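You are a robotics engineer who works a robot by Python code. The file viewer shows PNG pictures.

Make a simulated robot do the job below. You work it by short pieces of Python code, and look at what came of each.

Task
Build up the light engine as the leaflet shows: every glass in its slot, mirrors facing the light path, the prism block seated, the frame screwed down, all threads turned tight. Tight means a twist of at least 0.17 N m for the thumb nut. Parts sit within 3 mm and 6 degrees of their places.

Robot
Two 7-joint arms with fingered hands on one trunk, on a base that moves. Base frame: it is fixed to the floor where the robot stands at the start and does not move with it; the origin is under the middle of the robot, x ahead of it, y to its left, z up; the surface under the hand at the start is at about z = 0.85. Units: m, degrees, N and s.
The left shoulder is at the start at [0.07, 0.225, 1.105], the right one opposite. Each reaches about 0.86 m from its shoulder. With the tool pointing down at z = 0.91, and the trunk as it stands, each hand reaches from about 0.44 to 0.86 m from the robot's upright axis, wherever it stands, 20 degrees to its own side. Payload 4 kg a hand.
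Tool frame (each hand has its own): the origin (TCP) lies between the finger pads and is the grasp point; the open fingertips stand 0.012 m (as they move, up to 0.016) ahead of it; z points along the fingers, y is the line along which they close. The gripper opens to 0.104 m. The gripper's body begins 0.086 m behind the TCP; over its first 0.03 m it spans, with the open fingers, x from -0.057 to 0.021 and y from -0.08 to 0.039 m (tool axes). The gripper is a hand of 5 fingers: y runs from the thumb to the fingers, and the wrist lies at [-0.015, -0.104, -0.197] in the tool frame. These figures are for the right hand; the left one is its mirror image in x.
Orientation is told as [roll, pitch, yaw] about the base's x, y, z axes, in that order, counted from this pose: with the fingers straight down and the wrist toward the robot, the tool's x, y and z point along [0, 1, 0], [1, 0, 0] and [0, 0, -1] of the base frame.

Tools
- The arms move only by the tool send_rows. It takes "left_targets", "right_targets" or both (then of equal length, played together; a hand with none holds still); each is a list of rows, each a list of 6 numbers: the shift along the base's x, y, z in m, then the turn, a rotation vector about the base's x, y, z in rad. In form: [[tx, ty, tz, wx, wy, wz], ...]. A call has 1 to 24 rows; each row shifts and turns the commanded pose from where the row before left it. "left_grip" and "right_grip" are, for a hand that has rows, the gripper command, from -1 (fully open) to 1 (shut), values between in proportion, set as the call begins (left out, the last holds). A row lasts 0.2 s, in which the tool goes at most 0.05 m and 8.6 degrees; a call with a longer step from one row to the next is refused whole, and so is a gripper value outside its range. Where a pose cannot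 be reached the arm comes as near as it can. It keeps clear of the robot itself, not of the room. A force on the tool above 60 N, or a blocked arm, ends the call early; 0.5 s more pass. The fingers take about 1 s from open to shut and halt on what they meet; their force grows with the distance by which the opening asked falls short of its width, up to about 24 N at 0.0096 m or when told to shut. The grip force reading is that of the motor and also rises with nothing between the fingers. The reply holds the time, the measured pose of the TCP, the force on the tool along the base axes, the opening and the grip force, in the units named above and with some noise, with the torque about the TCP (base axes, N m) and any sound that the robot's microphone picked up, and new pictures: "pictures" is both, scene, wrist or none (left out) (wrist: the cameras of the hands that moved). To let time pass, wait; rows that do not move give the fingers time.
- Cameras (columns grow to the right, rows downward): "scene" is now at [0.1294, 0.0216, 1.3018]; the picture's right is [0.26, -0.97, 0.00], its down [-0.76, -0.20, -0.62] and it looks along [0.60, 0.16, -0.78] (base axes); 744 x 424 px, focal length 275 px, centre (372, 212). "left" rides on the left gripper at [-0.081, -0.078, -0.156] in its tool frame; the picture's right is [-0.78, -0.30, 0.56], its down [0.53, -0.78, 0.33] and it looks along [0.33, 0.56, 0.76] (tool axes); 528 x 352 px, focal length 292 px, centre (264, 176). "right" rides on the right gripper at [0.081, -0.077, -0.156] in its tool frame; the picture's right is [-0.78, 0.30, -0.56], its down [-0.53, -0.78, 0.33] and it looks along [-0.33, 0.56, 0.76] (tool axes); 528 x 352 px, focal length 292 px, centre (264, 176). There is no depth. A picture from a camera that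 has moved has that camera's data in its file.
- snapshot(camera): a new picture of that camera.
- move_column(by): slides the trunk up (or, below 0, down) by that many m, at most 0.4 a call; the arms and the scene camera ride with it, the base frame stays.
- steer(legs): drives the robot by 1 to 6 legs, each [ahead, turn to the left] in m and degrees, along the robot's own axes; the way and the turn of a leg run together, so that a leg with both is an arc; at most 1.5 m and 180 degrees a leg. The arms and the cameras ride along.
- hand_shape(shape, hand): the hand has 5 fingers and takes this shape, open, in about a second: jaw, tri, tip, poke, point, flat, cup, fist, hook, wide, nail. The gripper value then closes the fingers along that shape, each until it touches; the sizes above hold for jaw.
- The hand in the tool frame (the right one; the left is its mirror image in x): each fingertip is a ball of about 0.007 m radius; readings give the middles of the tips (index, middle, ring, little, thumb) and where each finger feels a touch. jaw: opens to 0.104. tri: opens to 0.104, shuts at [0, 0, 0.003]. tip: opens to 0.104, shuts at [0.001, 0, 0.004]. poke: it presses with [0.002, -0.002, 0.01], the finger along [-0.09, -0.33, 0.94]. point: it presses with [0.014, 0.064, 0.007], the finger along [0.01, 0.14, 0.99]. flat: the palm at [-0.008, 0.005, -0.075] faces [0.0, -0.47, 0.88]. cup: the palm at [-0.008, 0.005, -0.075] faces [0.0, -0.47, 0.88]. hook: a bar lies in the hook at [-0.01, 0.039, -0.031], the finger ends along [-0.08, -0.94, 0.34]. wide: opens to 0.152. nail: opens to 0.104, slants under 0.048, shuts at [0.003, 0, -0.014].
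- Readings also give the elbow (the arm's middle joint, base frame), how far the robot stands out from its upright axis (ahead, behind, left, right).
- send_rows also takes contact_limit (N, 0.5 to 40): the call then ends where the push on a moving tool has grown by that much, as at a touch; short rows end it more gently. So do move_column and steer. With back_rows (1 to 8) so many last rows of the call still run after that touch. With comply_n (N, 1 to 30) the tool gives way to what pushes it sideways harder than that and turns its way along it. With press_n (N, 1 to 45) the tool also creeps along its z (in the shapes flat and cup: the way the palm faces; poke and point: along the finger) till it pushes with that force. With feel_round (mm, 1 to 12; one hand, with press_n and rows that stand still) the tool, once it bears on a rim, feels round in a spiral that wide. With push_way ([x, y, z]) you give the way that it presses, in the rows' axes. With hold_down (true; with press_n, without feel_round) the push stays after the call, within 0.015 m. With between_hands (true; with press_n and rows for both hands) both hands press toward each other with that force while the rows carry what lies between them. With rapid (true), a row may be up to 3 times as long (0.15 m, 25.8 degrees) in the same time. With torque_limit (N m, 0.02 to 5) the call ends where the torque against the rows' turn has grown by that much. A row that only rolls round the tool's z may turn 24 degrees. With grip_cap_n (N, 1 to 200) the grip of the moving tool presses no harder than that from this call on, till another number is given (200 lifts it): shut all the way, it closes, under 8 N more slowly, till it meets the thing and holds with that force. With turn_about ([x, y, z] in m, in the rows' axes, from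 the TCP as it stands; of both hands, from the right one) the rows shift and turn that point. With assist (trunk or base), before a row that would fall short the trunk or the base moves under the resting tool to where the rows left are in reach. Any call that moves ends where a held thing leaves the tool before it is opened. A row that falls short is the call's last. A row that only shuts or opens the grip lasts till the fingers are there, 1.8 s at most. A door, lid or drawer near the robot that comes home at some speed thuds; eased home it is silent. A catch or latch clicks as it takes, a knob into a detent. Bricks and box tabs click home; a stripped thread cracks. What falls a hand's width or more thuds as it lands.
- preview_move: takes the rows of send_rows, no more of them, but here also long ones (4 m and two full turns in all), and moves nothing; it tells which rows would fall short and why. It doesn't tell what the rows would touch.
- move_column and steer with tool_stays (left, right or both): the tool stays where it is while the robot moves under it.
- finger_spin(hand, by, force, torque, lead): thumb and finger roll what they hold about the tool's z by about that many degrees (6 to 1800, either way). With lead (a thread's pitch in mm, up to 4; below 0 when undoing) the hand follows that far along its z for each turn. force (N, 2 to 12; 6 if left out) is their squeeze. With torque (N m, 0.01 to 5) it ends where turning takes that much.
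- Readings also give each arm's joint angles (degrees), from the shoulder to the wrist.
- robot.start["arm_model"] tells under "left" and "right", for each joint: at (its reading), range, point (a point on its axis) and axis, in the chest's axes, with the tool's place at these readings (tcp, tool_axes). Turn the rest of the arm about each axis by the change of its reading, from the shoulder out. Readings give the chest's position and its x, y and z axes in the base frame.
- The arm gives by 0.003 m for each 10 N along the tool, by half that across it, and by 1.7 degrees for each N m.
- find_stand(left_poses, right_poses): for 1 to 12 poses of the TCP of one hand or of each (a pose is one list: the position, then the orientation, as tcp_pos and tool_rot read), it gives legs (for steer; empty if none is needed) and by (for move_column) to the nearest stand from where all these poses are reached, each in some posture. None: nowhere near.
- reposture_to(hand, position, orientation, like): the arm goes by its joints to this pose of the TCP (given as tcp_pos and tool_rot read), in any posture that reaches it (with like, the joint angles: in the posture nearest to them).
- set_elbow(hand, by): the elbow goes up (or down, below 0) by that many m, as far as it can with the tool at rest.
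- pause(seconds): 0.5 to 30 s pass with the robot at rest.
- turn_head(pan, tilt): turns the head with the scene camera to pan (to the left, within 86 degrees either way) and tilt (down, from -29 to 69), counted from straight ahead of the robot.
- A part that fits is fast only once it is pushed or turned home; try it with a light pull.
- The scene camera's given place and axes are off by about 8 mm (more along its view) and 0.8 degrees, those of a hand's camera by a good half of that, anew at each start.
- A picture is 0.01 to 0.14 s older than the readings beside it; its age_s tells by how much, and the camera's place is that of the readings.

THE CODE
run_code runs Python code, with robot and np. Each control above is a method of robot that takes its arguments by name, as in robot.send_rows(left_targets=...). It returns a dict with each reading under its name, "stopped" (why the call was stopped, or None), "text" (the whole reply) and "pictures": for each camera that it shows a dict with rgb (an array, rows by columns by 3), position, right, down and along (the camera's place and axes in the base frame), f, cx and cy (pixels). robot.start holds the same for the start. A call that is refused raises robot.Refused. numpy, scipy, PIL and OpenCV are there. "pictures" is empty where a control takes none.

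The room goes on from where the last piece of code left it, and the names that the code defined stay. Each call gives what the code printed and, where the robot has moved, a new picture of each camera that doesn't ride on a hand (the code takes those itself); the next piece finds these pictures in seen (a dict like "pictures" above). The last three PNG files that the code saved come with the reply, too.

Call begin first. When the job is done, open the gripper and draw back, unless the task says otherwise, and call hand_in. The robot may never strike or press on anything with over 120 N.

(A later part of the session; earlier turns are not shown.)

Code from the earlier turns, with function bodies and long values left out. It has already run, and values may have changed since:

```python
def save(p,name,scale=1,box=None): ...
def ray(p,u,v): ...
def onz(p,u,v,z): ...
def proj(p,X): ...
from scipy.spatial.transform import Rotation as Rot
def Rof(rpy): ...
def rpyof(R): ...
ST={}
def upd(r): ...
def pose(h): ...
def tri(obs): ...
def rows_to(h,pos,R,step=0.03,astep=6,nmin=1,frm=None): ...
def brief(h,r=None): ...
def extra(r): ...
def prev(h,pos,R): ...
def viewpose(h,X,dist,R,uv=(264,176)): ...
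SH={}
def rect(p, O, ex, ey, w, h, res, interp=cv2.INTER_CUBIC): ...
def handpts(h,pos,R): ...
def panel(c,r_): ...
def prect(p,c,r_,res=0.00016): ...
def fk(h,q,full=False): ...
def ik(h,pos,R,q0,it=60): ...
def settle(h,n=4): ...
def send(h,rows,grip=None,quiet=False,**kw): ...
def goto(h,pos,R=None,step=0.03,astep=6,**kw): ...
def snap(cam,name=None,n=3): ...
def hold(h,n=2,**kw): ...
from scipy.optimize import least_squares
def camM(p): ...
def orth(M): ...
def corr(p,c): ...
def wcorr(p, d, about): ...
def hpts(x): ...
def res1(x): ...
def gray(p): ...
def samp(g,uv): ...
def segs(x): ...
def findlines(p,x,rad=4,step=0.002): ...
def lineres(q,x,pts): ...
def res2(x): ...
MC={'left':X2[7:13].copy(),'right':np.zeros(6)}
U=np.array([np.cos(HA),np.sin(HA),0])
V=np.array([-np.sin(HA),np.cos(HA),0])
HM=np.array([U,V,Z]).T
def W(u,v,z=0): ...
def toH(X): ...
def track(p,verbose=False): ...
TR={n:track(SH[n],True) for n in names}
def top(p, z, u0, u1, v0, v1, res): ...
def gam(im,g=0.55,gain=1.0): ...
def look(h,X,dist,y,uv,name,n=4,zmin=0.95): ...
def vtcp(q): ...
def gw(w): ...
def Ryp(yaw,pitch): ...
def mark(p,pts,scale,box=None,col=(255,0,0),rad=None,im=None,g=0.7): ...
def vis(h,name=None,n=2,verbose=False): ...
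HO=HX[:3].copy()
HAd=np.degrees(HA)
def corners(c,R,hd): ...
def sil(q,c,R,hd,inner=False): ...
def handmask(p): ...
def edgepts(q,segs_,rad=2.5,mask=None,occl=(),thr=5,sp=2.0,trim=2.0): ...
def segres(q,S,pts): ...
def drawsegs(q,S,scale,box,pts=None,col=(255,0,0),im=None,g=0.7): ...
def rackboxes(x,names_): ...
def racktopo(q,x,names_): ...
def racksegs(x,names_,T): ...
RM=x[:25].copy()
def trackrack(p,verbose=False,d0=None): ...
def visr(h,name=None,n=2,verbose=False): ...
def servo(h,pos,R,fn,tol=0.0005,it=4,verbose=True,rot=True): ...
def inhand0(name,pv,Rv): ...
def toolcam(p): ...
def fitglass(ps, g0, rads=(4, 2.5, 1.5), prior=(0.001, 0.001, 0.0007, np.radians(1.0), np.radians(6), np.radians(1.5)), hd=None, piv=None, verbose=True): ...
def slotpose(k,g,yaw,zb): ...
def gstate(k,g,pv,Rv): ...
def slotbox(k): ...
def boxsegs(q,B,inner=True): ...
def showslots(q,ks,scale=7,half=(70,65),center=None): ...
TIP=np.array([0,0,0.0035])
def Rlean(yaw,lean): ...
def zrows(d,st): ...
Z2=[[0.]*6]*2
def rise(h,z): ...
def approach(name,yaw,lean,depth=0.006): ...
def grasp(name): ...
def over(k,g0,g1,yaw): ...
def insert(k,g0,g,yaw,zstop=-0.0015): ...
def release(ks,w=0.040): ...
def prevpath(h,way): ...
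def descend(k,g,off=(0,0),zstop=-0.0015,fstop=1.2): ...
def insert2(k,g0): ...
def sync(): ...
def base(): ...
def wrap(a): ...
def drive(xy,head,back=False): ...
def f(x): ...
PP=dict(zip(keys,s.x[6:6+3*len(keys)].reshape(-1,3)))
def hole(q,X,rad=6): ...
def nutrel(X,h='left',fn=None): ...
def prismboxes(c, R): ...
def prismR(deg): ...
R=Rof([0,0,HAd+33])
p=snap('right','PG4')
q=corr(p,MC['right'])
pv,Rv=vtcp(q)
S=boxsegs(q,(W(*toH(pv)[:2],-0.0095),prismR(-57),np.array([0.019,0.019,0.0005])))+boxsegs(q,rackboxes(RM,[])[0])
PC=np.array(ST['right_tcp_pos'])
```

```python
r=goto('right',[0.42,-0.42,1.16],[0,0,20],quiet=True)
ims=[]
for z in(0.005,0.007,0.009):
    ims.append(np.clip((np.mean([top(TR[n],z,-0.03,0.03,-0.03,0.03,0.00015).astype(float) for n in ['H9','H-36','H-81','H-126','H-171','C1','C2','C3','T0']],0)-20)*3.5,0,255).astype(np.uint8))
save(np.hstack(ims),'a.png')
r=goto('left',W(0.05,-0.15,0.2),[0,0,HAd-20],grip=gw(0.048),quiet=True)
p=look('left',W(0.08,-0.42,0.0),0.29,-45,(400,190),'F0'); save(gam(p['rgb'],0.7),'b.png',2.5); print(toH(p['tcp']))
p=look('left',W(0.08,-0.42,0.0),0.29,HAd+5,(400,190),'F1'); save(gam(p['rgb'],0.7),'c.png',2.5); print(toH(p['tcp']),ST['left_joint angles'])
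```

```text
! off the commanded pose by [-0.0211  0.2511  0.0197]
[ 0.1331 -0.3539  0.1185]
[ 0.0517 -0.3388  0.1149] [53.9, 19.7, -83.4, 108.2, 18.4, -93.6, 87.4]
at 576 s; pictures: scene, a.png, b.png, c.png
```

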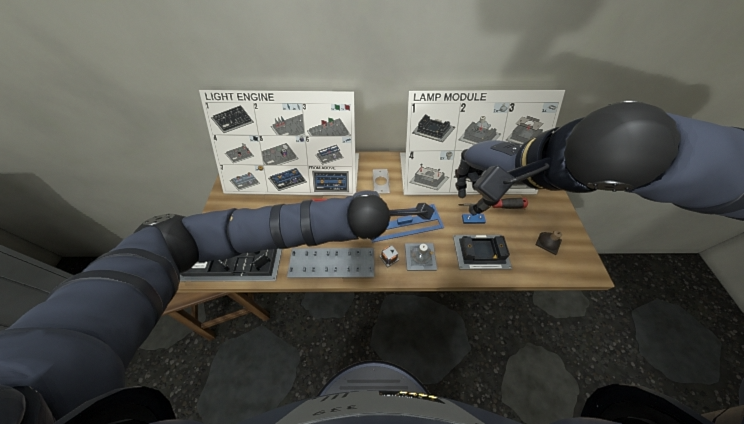

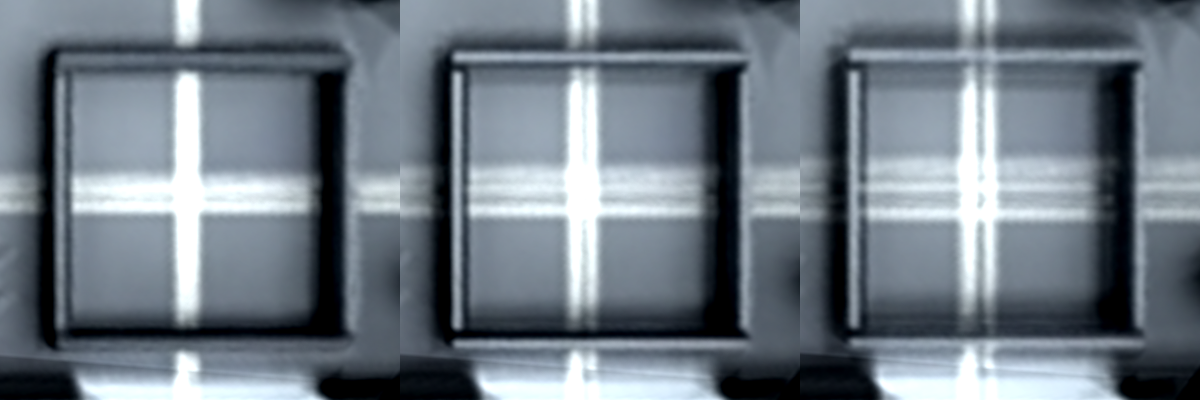

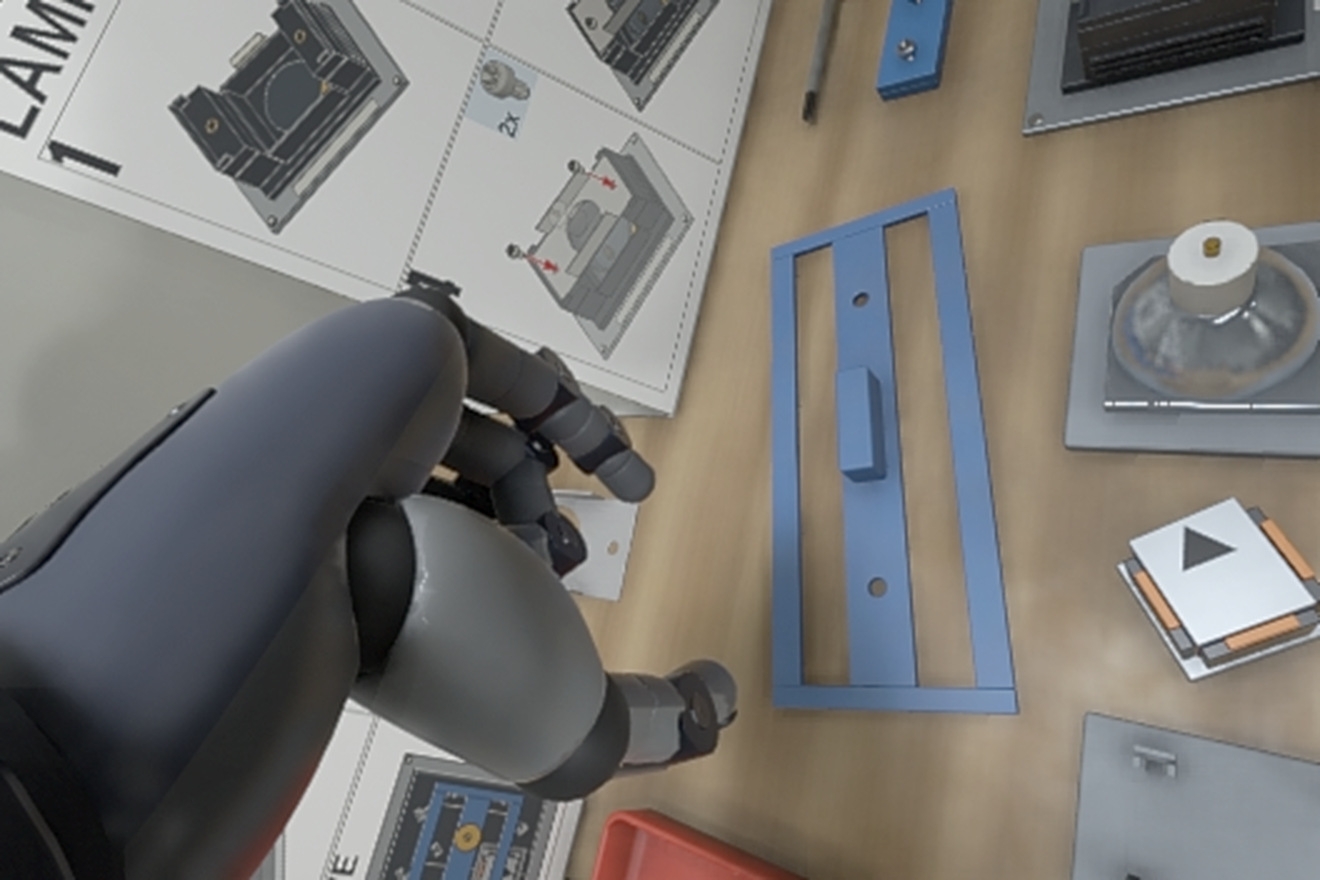

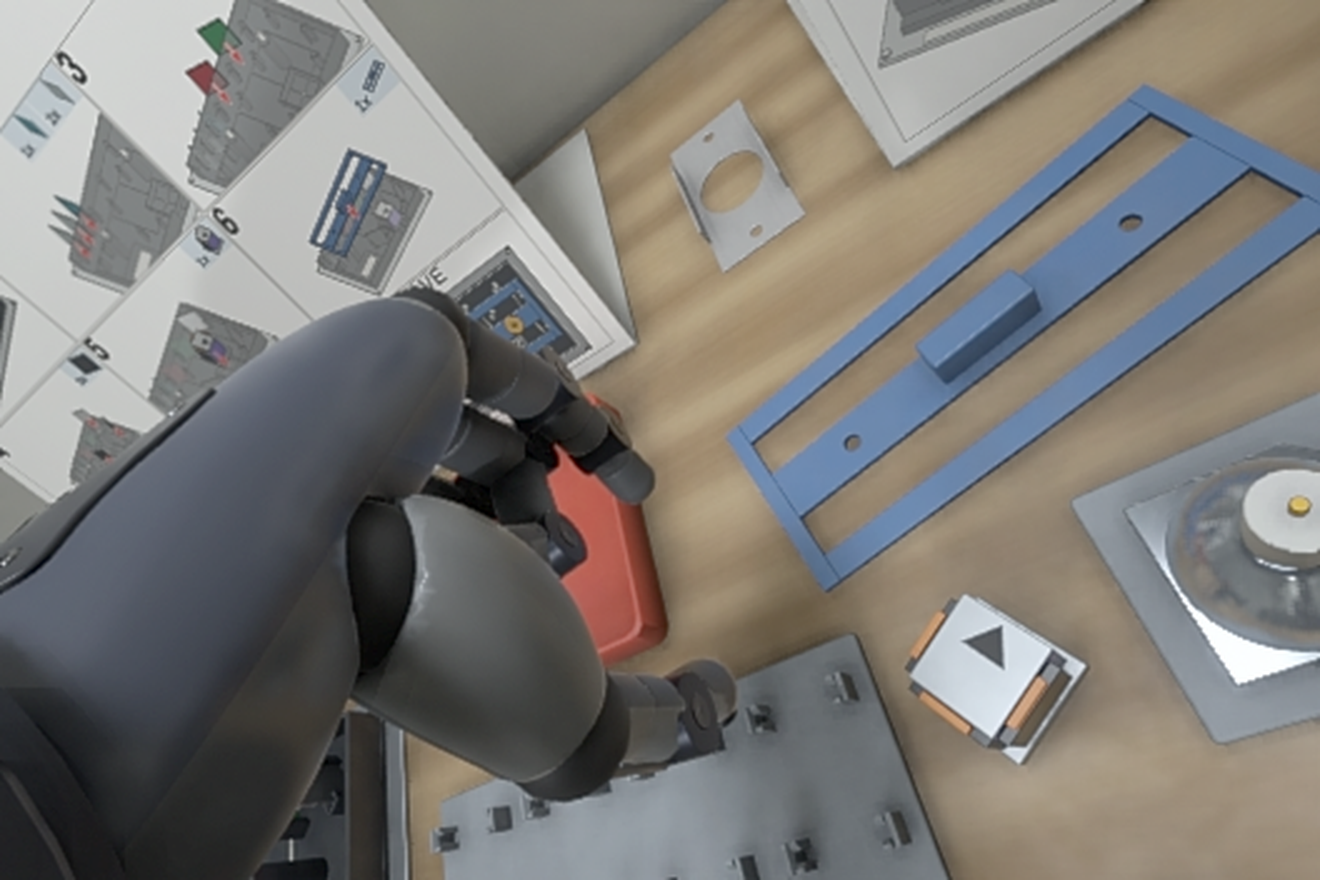

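```python
print(ST['right_joint angles'],ST['right_tcp_pos'])
r=prevpath('right',[([0.50,-0.22,1.2],[0,0,20]),([0.52,-0.48,1.2],[0,0,10])])
if 'every row' in r['text']:
    goto('right',[0.50,-0.22,1.2],[0,0,20],quiet=True); goto('right',[0.52,-0.48,1.2],[0,0,10])
for n in('F0','F1'): TR[n]=trackrack(SH[n],True)
for k,o in dict(pB=[(1234,498),(1051,644)],pA=[(1130,545),(964,596)],pC=[(1317,602),(993,741)],pD=[(1203,644),(910,677)],hL=[(877,587),(852,442)],hR=[(861,299),(1131,222)],
   fBL=[(775,708),(727,434)],fFL=[(1018,713),(829,591)],fBR=[(772,249),(1143,86)],kBL=[(841,470),(918,346)],kFL=[(871,466),(935,367)],kBR=[(837,374),(1008,270)],kFR=[(865,366),(1032,288)]).items():
    X,res=tri([(TR[n],u/2.5,v/2.5) for n,(u,v) in zip(('F0','F1'),o)]); PP[k]=X; print(k,(toH(X)*1000).round(1),np.abs(res).max())
```

```text
[79.4, 61.2, -70.2, 144.0, 63.2, -81.9, 61.2] [0.3989, -0.1679, 1.1793]
4 every row is in reach
right fingertips at the last pose, as now bent (base frame): [[0.536, -0.476, 1.196], [0.517, -0.488, 1.247], [0.517, -0.505, 1.256], [0.518, -0.517, 1.262], [0.502, -0.482, 1.197]]
   | right joints allow a turn about the tool's z of: [80.0, -170.0]
right t=580.1 p=[ 0.5167 -0.4798  1.2002] rot=[-0.2, 0.4, 10.0] F=[0.1, -1.0, 0.0] T=[-0.03, -0.02, -0.01] w=0.0207 gf=0.1
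rack track 74 [-0.74  1.75 -0.07] [ 0.  0. -0.] med 0.1
rack track 84 [-0.44  1.12  0.18] [ 0.    0.   -0.01] med 0.07
pB [  16.2 -406.9   32.3] 0.9
pA [  38.3 -391.2   30.5] 0.3
pC [  -1.5 -381.5   31.4] 0.7
pD [  21.1 -366.8   33.3] 0.3
hL [ 120.4 -372.5   -3.5] 0.2
hR [ 146.8 -496.6   -2.3] 0.5
fBL [ 155.5 -320.    -7.4] 0.5
fFL [  69.1 -339.4   -8.7] 0.1
fBR [ 197.6 -528.6   -2. ] 0.7
kBL [ 136.  -413.3   11.8] 0.3
kFL [ 123.6 -415.1   13.4] 0.5
kBR [ 143.7 -453.1   14.8] 0.2
kFR [ 132.2 -456.2   14.8] 0.4
at 580 s; pictures: scene
```

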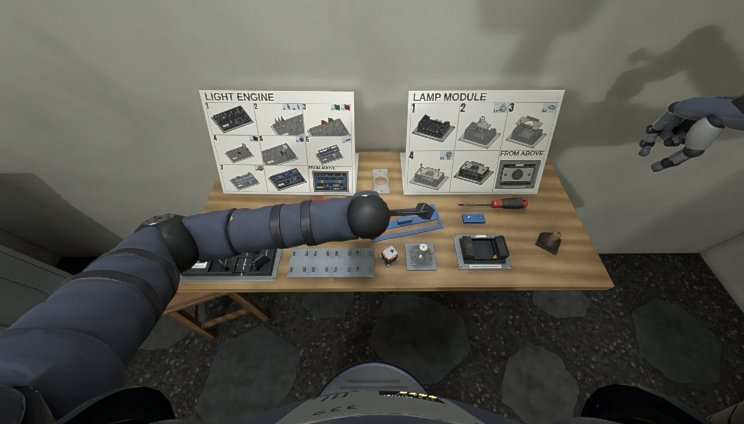

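```python
PDIM=dict(cx=0.0153,cy=0.0141,H=0.040,b=0.0189,bh=0.008)
def prismsegs(campos,c,R,D=PDIM):
    # c = middle of the bottom, R columns: arrow, side, up
    S=[]; o=R.T@(campos-c); sq=[(1,1),(1,-1),(-1,-1),(-1,1)]
    for i in range(4):
        a,b=np.array(sq[i]),np.array(sq[(i+1)%4]); n=(a+b)/2
        S.append((np.r_[a*[D['cx'],D['cy']],D['H']],np.r_[b*[D['cx'],D['cy']],D['H']]))
        if o[:2]@n>D['b']+0.005:
            S.append((np.r_[a*D['b'],D['bh']],np.r_[b*D['b'],D['bh']])); S.append((np.r_[a*D['b'],0],np.r_[b*D['b'],0]))
    return np.array(S)
def fitrigid(q,Sloc,c,R,piv,prior,mask,rads=(5,3,1.5),box=(215,160,385,320),scale=6,verbose=True,thr=5):
    d=np.zeros(6)
    def gp(d):
        Rm=Rot.from_rotvec(d[3:]).as_matrix(); return Rm@(c-piv)+piv+d[:3],Rm@R
    def SS(d):
        cc,RR=gp(d); return Sloc@RR.T+cc
    for rad in rads:
        pts=edgepts(q,SS(d),rad,mask,sp=1.5,thr=thr)
        def f(d):
            r_=segres(q,SS(d),pts)/0.4
            return np.r_[np.sign(r_)*np.sqrt(np.log1p(r_**2)),2*d/np.array(prior)]
        d=least_squares(f,d,x_scale=0.001).x
    r_=segres(q,SS(d),pts)
    if verbose: print('fit d',(d[:3]*1000).round(2),np.degrees(d[3:]).round(2),'n',np.bincount(pts[:,0].astype(int)),'med',np.median(np.abs(r_)).round(2))
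    return gp(d),drawsegs(q,SS(d),scale,box,pts)
PB=W(0.0186,-0.3866,-0.010); PRm=prismR(-55.5)
Rp=Rof([0,0,HAd+34.5]); Tp=PB+[0,0,0.035]-Rp@TIP
r=prevpath('left',[(Tp+[0,0,0.08],Rp),(Tp,Rp)]); assert 'every row' in r['text']
goto('left',Tp+[0,0,0.08],Rp,quiet=True); goto('left',Tp+[0,0,0.025],Rp,step=0.012,quiet=True); hold('left')
p=snap('left','PL0'); q=corr(p,MC['left']); pv,Rv=vtcp(q)
(PBv,PRv),im=fitrigid(q,prismsegs(q['position'],PB,PRm),PB,PRm,PB,(0.004,0.004,0.001,1e-4,1e-4,0.05),handmask(p)); im.save('a.png'); print(toH(PBv),toH(pv),np.degrees(np.arctan2(PRv[:,0]@V,PRv[:,0]@U)),ST['left_joint angles'])
```

```text
2 every row is in reach
left fingertips at the last pose, as now bent (base frame): [[0.454, -0.03, 0.884], [0.423, -0.047, 0.935], [0.409, -0.037, 0.944], [0.401, -0.03, 0.95], [0.408, -0.072, 0.885]]
fit d [ 1.57  1.19 -2.6 ] [ 0.   -0.   -1.21] n [ 2 29 29  3 24 28 22 21] med 0.25
[ 0.0203 -0.3856 -0.0126] [ 0.0175 -0.3884  0.0524] -56.714058548065445 [49.2, 2.6, -89.0, 90.4, 16.6, -108.0, 117.0]
at 584 s; pictures: scene, a.png
```

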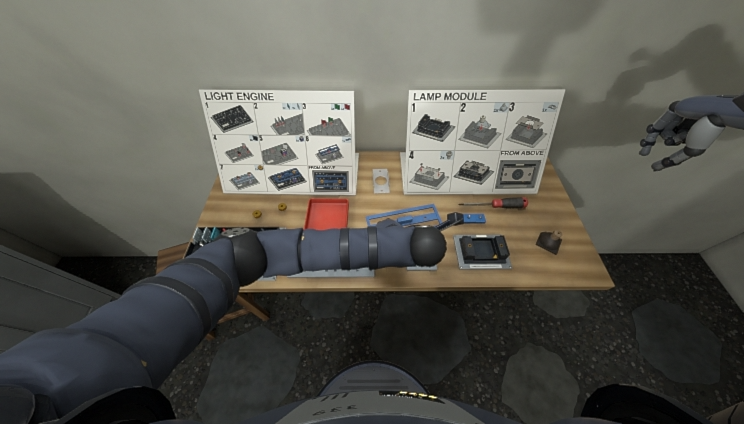

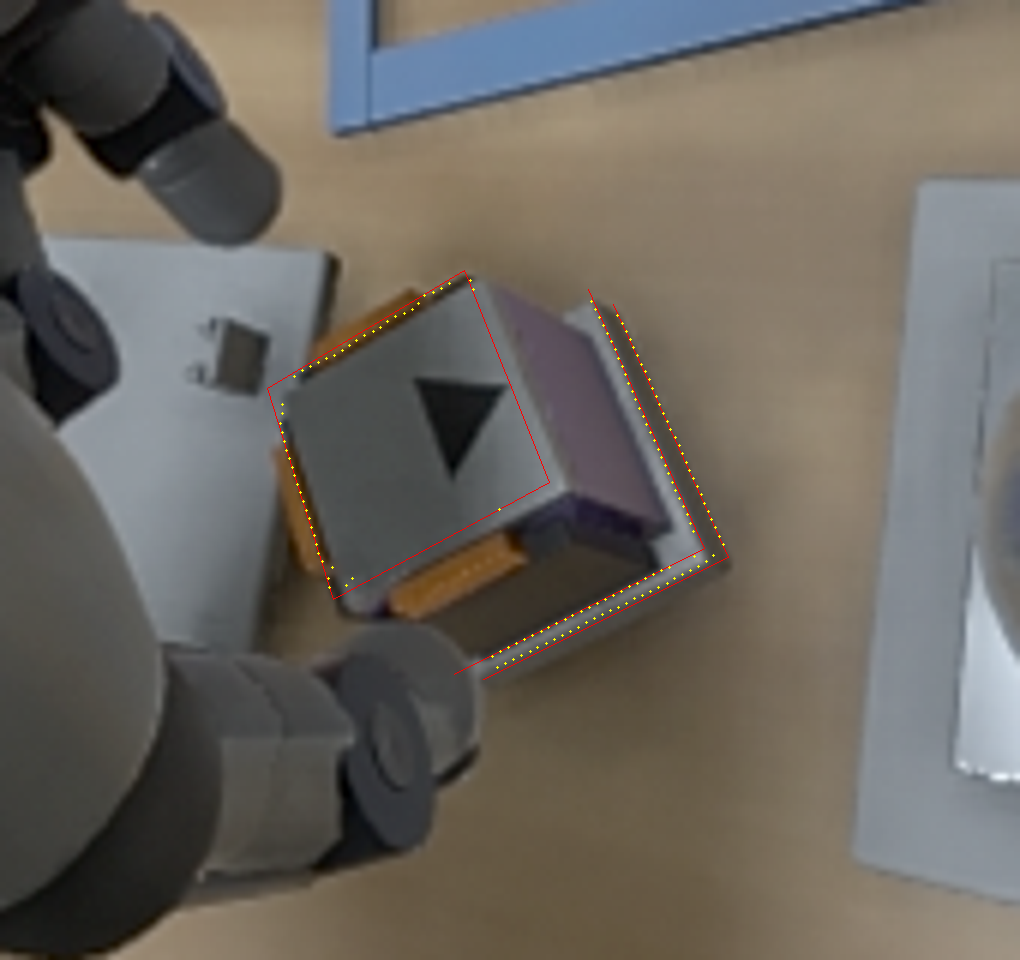

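```python
def prismsegs(campos,c,R,D=PDIM):
    S=[]; o=R.T@(campos-c); sq=[(1,1),(1,-1),(-1,-1),(-1,1)]; off=np.array([0.0015,0])
    for i in range(4):
        a,b=np.array(sq[i]),np.array(sq[(i+1)%4]); n=(a+b)/2
        S.append((np.r_[a*[D['cx'],D['cy']]+off,D['H']],np.r_[b*[D['cx'],D['cy']]+off,D['H']]))
        if o[:2]@n>D['b']+0.005:
            S.append((np.r_[a*D['b'],D['bh']],np.r_[b*D['b'],D['bh']])); S.append((np.r_[a*D['b'],0],np.r_[b*D['b'],0]))
    return np.array(S)
loc=np.array([[0.0168,0.0141,0.04],[0.0168,-0.0141,0.04],[-0.0138,-0.0141,0.04],[-0.0138,0.0141,0.04],[0.0189,-0.0189,0.008],[0.0189,-0.0189,0],[0.0189,0.0189,0.008],[0.0189,0.0189,0]])
px=np.array([(476,283),(561,492),(354,607),(283,400),(716,553),(733,564),(590,303),(611,310)])/6+[215,160]
def f(x):
    R=prismR(x[3]); return np.r_[(proj(q,W(*x[:3])+loc@R.T)-px).ravel(),(x[2]+0.010)/0.002]
s=least_squares(f,[0.0186,-0.3866,-0.01,-55.5],x_scale=[.001,.001,.001,1]); print(s.x,s.fun.round(1))
PB=W(*s.x[:3]); PRm=prismR(s.x[3])
(PBv,PRv),im=fitrigid(q,prismsegs(q['position'],PB,PRm),PB,PRm,PB,(0.002,0.002,0.001,1e-4,1e-4,0.05),handmask(p),rads=(2,1.2)); im.save('a.png'); print(toH(PBv),np.degrees(np.arctan2(PRv[:,0]@V,PRv[:,0]@U)))
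```

```text
[  0.0187  -0.3866  -0.0125 -55.1678] [-0.1 -1.2  1.1 -0.9 -0.6  0.6 -0.8  0.1 -0.7  0.8  0.4  0.4 -0.2 -0.5  0.5  0.7 -1.2]
fit d [ 0.2   0.31 -0.6 ] [ 0.    0.   -1.72] n [23 30 29 22 26 20 23 24] med 0.19
[ 0.0189 -0.3864 -0.0131] -56.883710836677025
at 584 s; pictures: a.png
```

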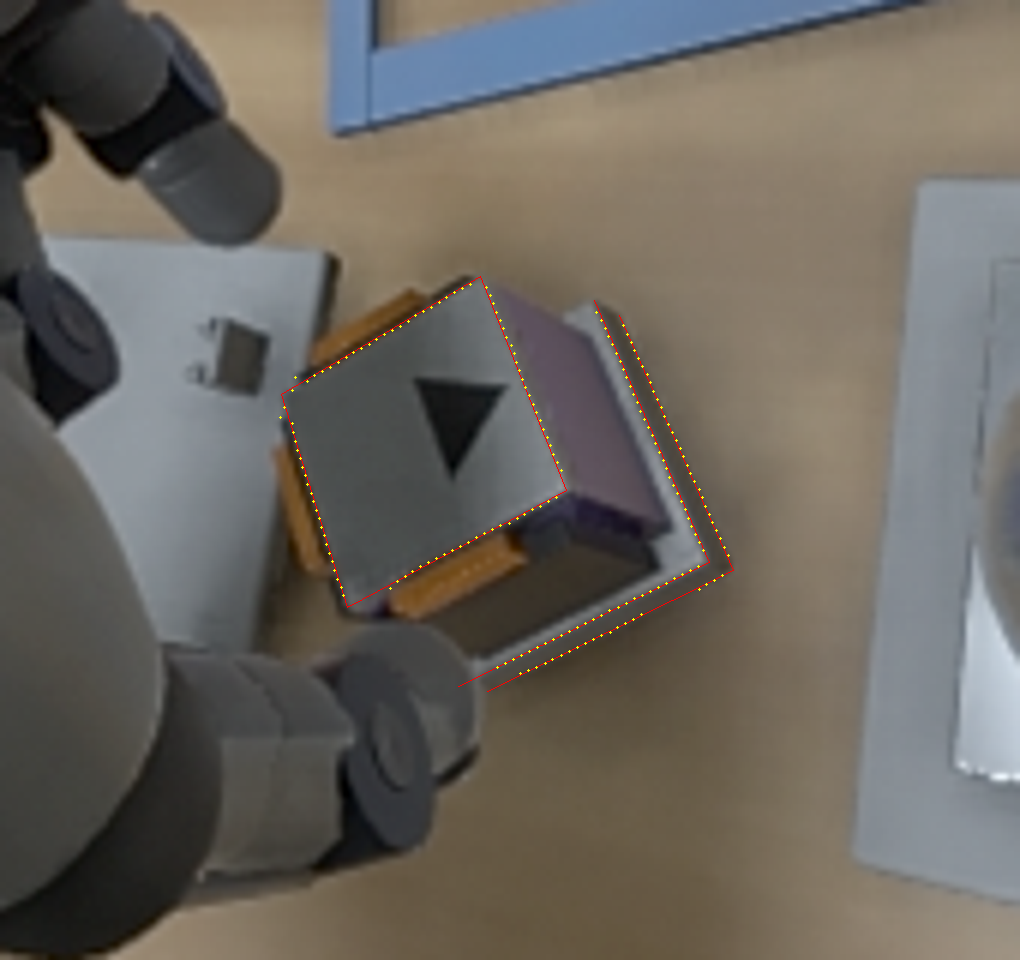

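```python
TR['PL0']=trackrack(SH['PL0'],True)
vs=['F0','F1','PL0']; MK={n:handmask(SH[n]) for n in vs}
x=np.r_[0.0186,-0.3866,-56.9,0.0153,0.0141,0.040,0.0189,0.008,np.zeros(9)]
def mk(x): return dict(cx=x[3],cy=x[4],H=x[5],b=x[6],bh=x[7])
def QQ(x,j): return wcorr(TR[vs[j]],np.r_[x[8+3*j:11+3*j],0,0,0],np.zeros(3))
def SSp(x,j,x0):
    c=W(x[0],x[1],-0.010); R=prismR(x[2]); return prismsegs(TR[vs[j]]['position'],W(x0[0],x0[1],-0.010),prismR(x0[2]),mk(x))@R.T+c
x0=x.copy()
for rad in(4,2.5,1.5,1.2):
    PT=[edgepts(QQ(x,j),SSp(x,j,x0),rad,MK[n],sp=1.5) for j,n in enumerate(vs)]
    f=lambda x: np.concatenate([segres(QQ(x,j),SSp(x,j,x0),PT[j])/0.3 for j in range(3)]+[(x[3:8]-x0[3:8])/0.0005,x[8:]/0.0004])
    s=least_squares(f,x,x_scale=np.r_[.001,.001,1,[.001]*14],loss='cauchy'); x=s.x; print(np.median(np.abs(s.fun)).round(2),x[2].round(2),(np.delete(x,2)*1000).round(2))
ims=[]
for j in range(3):
    c=proj(QQ(x,j),W(x[0],x[1],0.01)).astype(int); ims.append(np.array(drawsegs(QQ(x,j),SSp(x,j,x0),4,(c[0]-52,c[1]-55,c[0]+52,c[1]+55),PT[j])))
save(np.hstack(ims),'a.png')
```

```text
rack track 43 [-0.59  2.98  0.4 ] [ 0. -0.  0.] med 0.2
0.47 -56.78 [  18.13 -385.47   15.34   13.81   40.29   18.3     8.26    0.05    0.3    -0.      0.13    0.01   -0.88   -0.21   -0.39    0.2 ]
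0.39 -56.75 [  18.17 -385.28   15.34   13.83   40.17   18.43    8.21    0.13    0.48   -0.13    0.06   -0.     -0.16   -0.22   -0.52    0.53]
0.37 -56.75 [  18.18 -385.14   15.31   13.82   39.94   18.52    8.29    0.12    0.56   -0.66    0.07    0.01   -0.06   -0.24   -0.36    0.28]
0.33 -56.77 [  18.13 -385.12   15.28   13.82   40.06   18.55    8.6     0.08    0.56   -0.64    0.12    0.01   -0.07   -0.29   -0.35    0.38]
at 584 s; pictures: a.png
```

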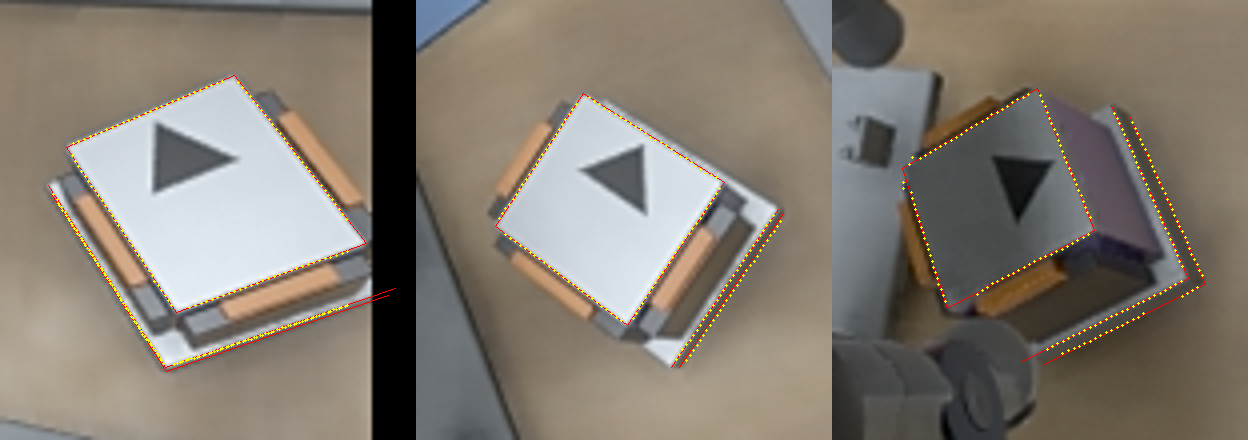

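```python
PDIM.update(cx=0.0153,cy=0.01382,H=0.040,b=0.01855,bh=0.0084)
PB=W(x[0],x[1],-0.010); PRm=prismR(x[2]); pv,Rv=vtcp(QQ(x,2))
Rp=Rof([0,0,HAd+x[2]+90]); Tp=PB+[0,0,0.0345]-Rp@TIP
e=Tp-pv; w=Rot.from_matrix(Rp@Rv.T).as_rotvec(); print(e@HM,np.degrees(w))
r=send('left',[list(map(float,np.r_[e[:2],0,w]))]+zrows(e[2],0.005)+Z2,contact_limit=3,quiet=True); assert not r['stopped']
def prismtool(g0,prior,rads=(3,2,1.2),p=None):
    p=snap('left') if p is None else p; q=toolcam(p)
    return fitrigid(q,prismsegs(q['position'],*g0),g0[0],g0[1],TIP,prior,handmask(p),rads=rads)
g0=(Rp.T@(PB-Tp),Rp.T@PRm)
g,im=prismtool(g0,(0.002,0.002,0.001,0.005,0.005,0.03)); print(g[0]*1000,toH(ST['left_tcp_pos']))
e=Rp@(g[0]-g0[0]); 
if np.linalg.norm(e[:2])>0.0008: send('left',[[float(e[0]),float(e[1]),0,0,0,0]]+Z2,quiet=True)
r=send('left',[[0.]*6]*6,grip=1,grip_cap_n=12)
gP,im=prismtool(g0,(0.002,0.002,0.001,0.005,0.005,0.03)); print(gP[0]*1000); im.save('a.png')
assert 0.024<ST['left_grip_width']<0.038
r=send('left',zrows(0.012,0.003)+zrows(0.1,0.012)+Z2)
gP2,im=prismtool(gP,(0.001,0.001,0.0005,0.02,0.05,0.03)); print(gP2[0]*1000); im.save('b.png')
```

```text
[ 0.0011  0.0006 -0.0251] [ 0.0483  0.2944 -1.0891]
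fit d [ 0.97 -1.   -0.18] [-0.26 -0.08  0.17] n [14 32 31 28 20 14 25 26] med 0.11
[ 0.9192 -0.8418 37.8199] [ 0.0197 -0.3872  0.028 ]
   | left_mean force: [0.15, -0.05, 0.14]
   | left_touch: [[-0.0001, 0.0167, 0.0035], -, -, -, [0.0, -0.0192, 0.0025]]
   | right_mean force: [0.26, -0.1, 0.1]
   | left joints allow a turn about the tool's z of: [110.0, -70.0]
left t=588.4 p=[ 0.4312 -0.0488  0.8886] rot=[0.1, 0.2, 41.5] F=[0.3, 1.4, 0.2] T=[-0.03, 0.01, 0.02] w=0.0316 gf=11.9
fit d [ 0.07 -0.65 -0.26] [-0.29 -0.13 -0.11] n [15 32 31 14 20 16 19 12] med 0.12
[-0.0056 -0.4688 37.7442]
   | left_mean force: [0.1, 0.04, -1.42]
   | left_touch: [[-0.0001, 0.0166, 0.0044], -, -, -, [-0.0001, -0.0193, 0.0029]]
   | right_mean force: [0.04, -0.22, 0.25]
   | left joints allow a turn about the tool's z of: [110.0, -50.0]
left t=591.5 p=[ 0.4307 -0.0501  0.9994] rot=[0.1, 0.2, 41.5] F=[0.2, 1.1, -1.0] T=[0.03, 0.02, -0.01] w=0.0314 gf=11.7
fit d [0.02 0.   0.03] [-0.65  0.39  0.23] n [13 32 28 17 18 21 22 12] med 0.15
[ 0.2542 -0.0791 37.7786]
at 592 s; pictures: scene, a.png, b.png
```

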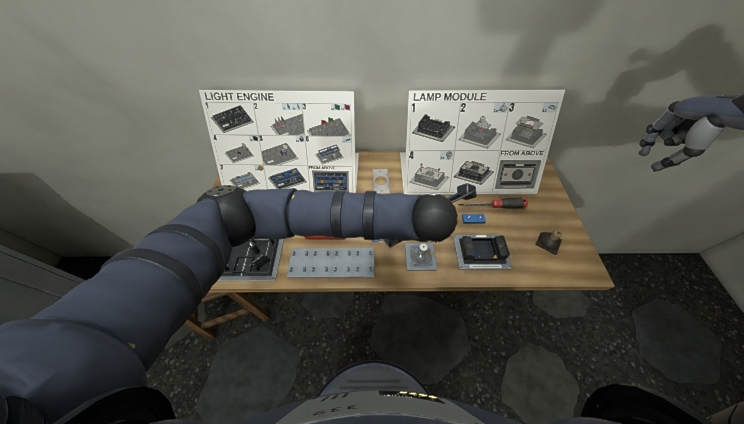

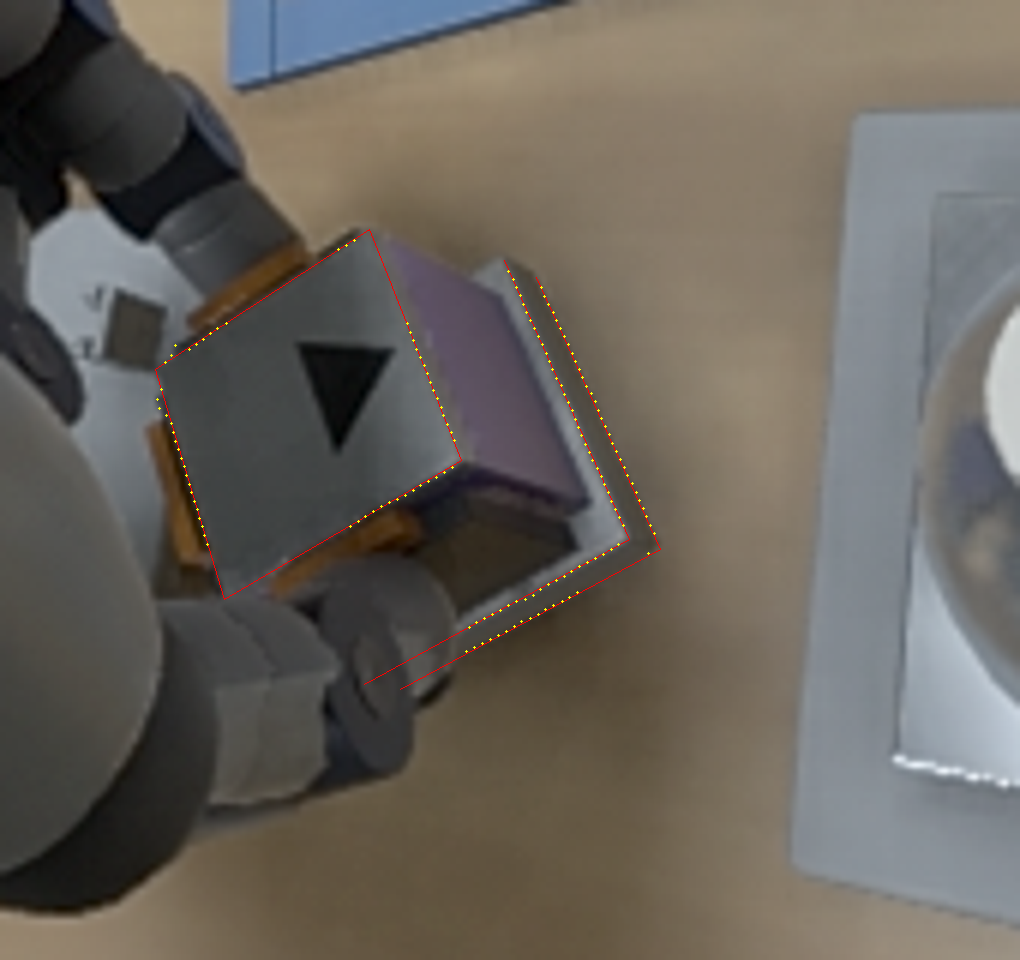

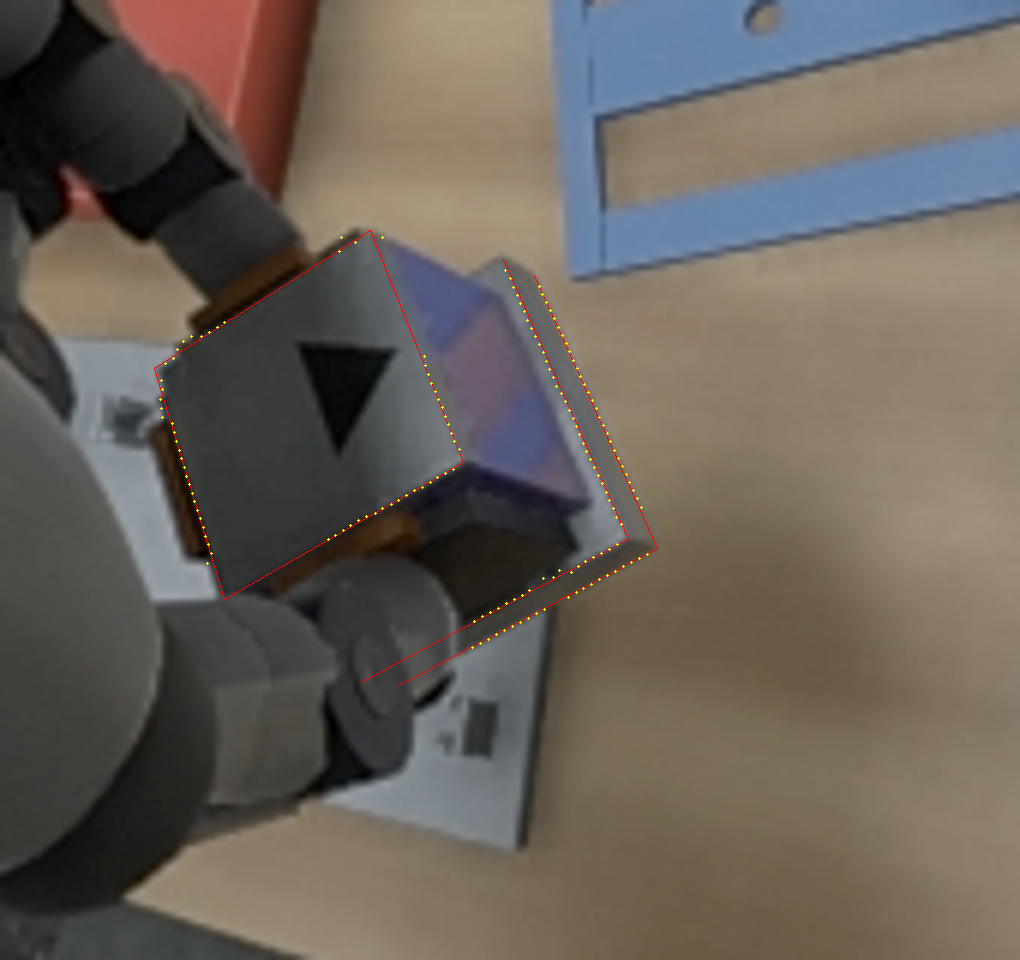

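```python
hold('left'); brief('left')
Rs=prismR(180); Rt=Rs@gP[1].T; print(rpyof(Rt))
Ts=W(0,0,0)-Rt@gP[0]
way=[(W(0.03,-0.25,0.15),Rof([0,0,HAd-20])),(Ts+[0,0,0.11],Rt),(Ts+[0,0,0.05],Rt),(Ts,Rt)]
r=prevpath('left',way); assert 'every row' in r['text']
goto('left',*way[0],step=0.02,astep=5,quiet=True); goto('left',*way[1],step=0.02,astep=5,quiet=True); goto('left',*way[2],step=0.012,quiet=True); hold('left')
q,pv,Rv=vis('left','PS0',3,True)
g,im=prismtool(gP2,(0.001,0.001,0.0004,0.02,0.05,0.03),p=SH['PS0'])
def pstate(g,pv,Rv):
    return (toH(pv+Rv@g[0])*1000).round(2),np.degrees(Rot.from_matrix(Rv@g[1]@Rs.T).as_rotvec()@HM).round(2)
print(pstate(g,pv,Rv),ST['left_joint angles']); im.save('a.png'); save(gam(q['rgb'],0.7),'b.png',2.5)
```

```text
left t=592.0 p=[ 0.4306 -0.0503  0.9993] rot=[0.1, 0.2, 41.5] F=[0.8, 0.9, -0.7] T=[-0.03, 0.0, 0.03] w=0.0314 gf=12.0
[  0.132    0.2934 -82.0231]
7 every row is in reach
left fingertips at the last pose, as now bent (base frame): [[0.362, 0.308, 0.893], [0.366, 0.332, 0.956], [0.383, 0.336, 0.963], [0.395, 0.34, 0.968], [0.355, 0.354, 0.894]]
track [10 19  6  0 11] d [-0.5377  0.9097  0.4426] [ 0.0099 -0.0843 -0.0156] med 0.008
fit d [-1.    0.08  0.15] [ 0.76 -1.41 -0.1 ] n [26 32 31 15  6 18 19 12] med 0.16
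(array([-0.3 ,  0.58, 49.34]), array([-0.13,  1.11, -0.04])) [80.7, 70.3, -114.3, 90.9, 131.3, -51.0, -95.2]
at 600 s; pictures: scene, a.png, b.png
```

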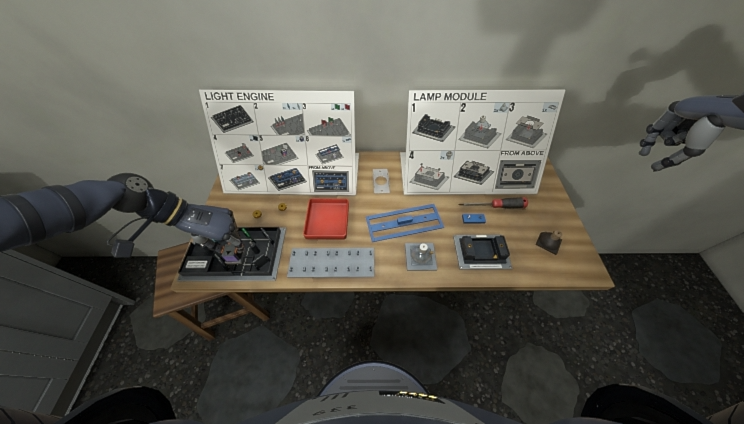

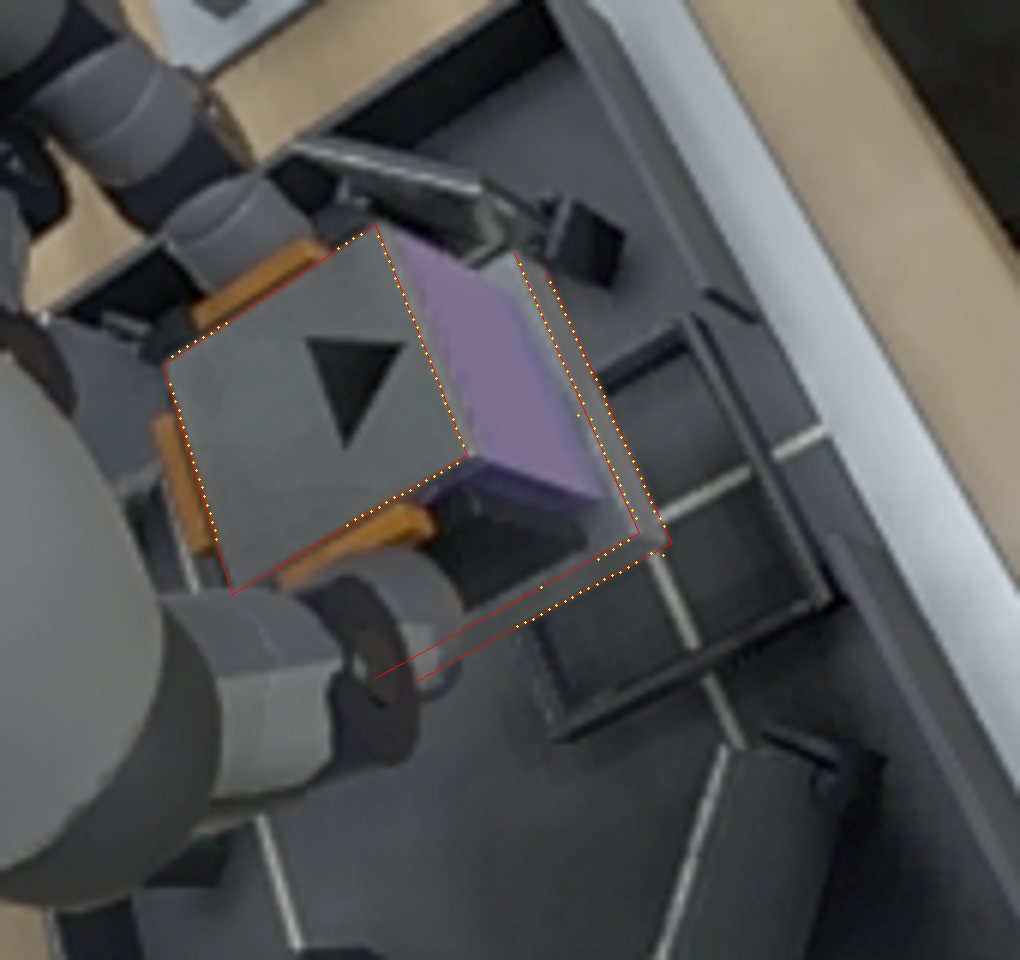

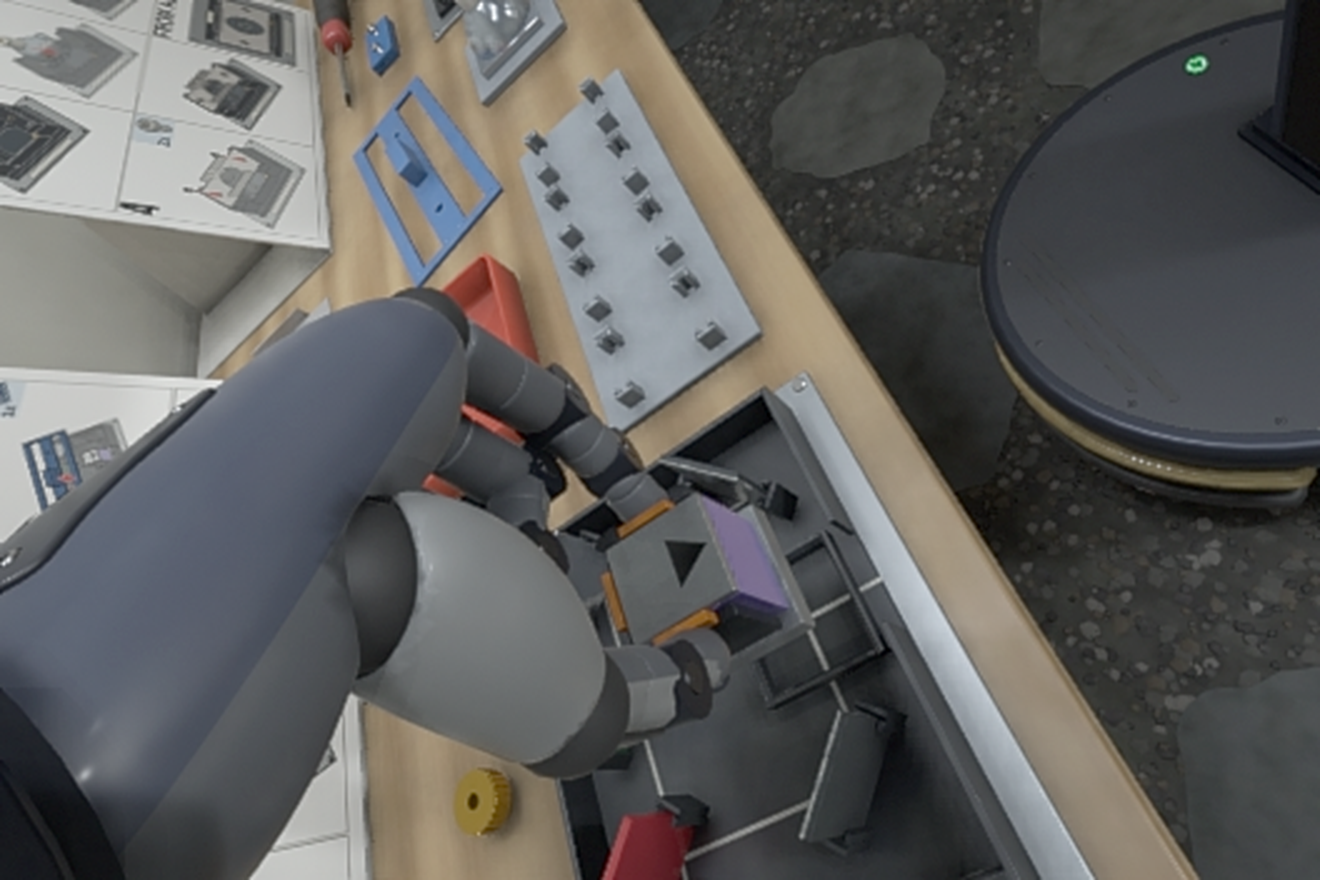

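```python
r=send('left',zrows(-0.037,0.005)+Z2,contact_limit=3,quiet=True); assert not r['stopped']
for i in range(4):
    q,pv,Rv=vis('left','PS1',3,True); assert q['ok']
    g,im=prismtool(g,(0.001,0.001,0.0003,0.02,0.03,0.03),p=SH['PS1']); b,w=pstate(g,pv,Rv); print(b,w)
    if np.hypot(*b[:2])<0.55: break
    e=-(b[0]*U+b[1]*V)/1000*0.8
    send('left',[[float(e[0]),float(e[1]),0,0,0,0]]+Z2,quiet=True)
sq=[W(a*0.0205,b_*0.0205,0.007) for a,b_ in[(1,1),(1,-1),(-1,-1),(-1,1)]]
drawsegs(q,[(sq[i],sq[(i+1)%4]) for i in range(4)],6,(215,160,385,320),col=(0,255,0),im=im).save('a.png')
```

```text
track [ 4 14  0  7  3] d [1.4207 0.6361 0.4765] [-0.0069 -0.0008  0.0586] med 0.011
fit d [-0.03 -0.05  0.  ] [ 0.15 -0.18 -0.05] n [24 32 31 15 20 24 19 12] med 0.12
[-0.93  1.75 12.59] [ 0.04  1.34 -0.02]
track [ 4 16  0  7  2] d [ 1.1184 -0.1392  0.0329] [ 0.0173 -0.0081  0.0091] med 0.012
fit d [ 0.02 -0.01  0.  ] [ 0.04 -0.03 -0.04] n [25 32 31 15 20 24 19 12] med 0.13
[-0.73  0.42 13.46] [0.06 1.39 0.03]
track [ 5 15  0  9  4] d [ 0.745  -0.0486  1.3047] [ 0.0136 -0.0204 -0.0675] med 0.013
fit d [-0.03  0.02 -0.01] [0.02 0.03 0.04] n [25 32 31 15 20 24 19 12] med 0.12
[-0.43 -0.72 12.95] [0.05 1.29 0.01]
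track [ 4 16  0  9  2] d [-0.0564  0.5523  0.876 ] [-0.0481 -0.0118 -0.0166] med 0.016
fit d [-0.01  0.01 -0.  ] [0.03 0.06 0.02] n [25 32 31 15 20 24 19 12] med 0.13
[ 0.57  0.38 12.42] [ 0.08  1.27 -0.04]
at 605 s; pictures: scene, a.png
```

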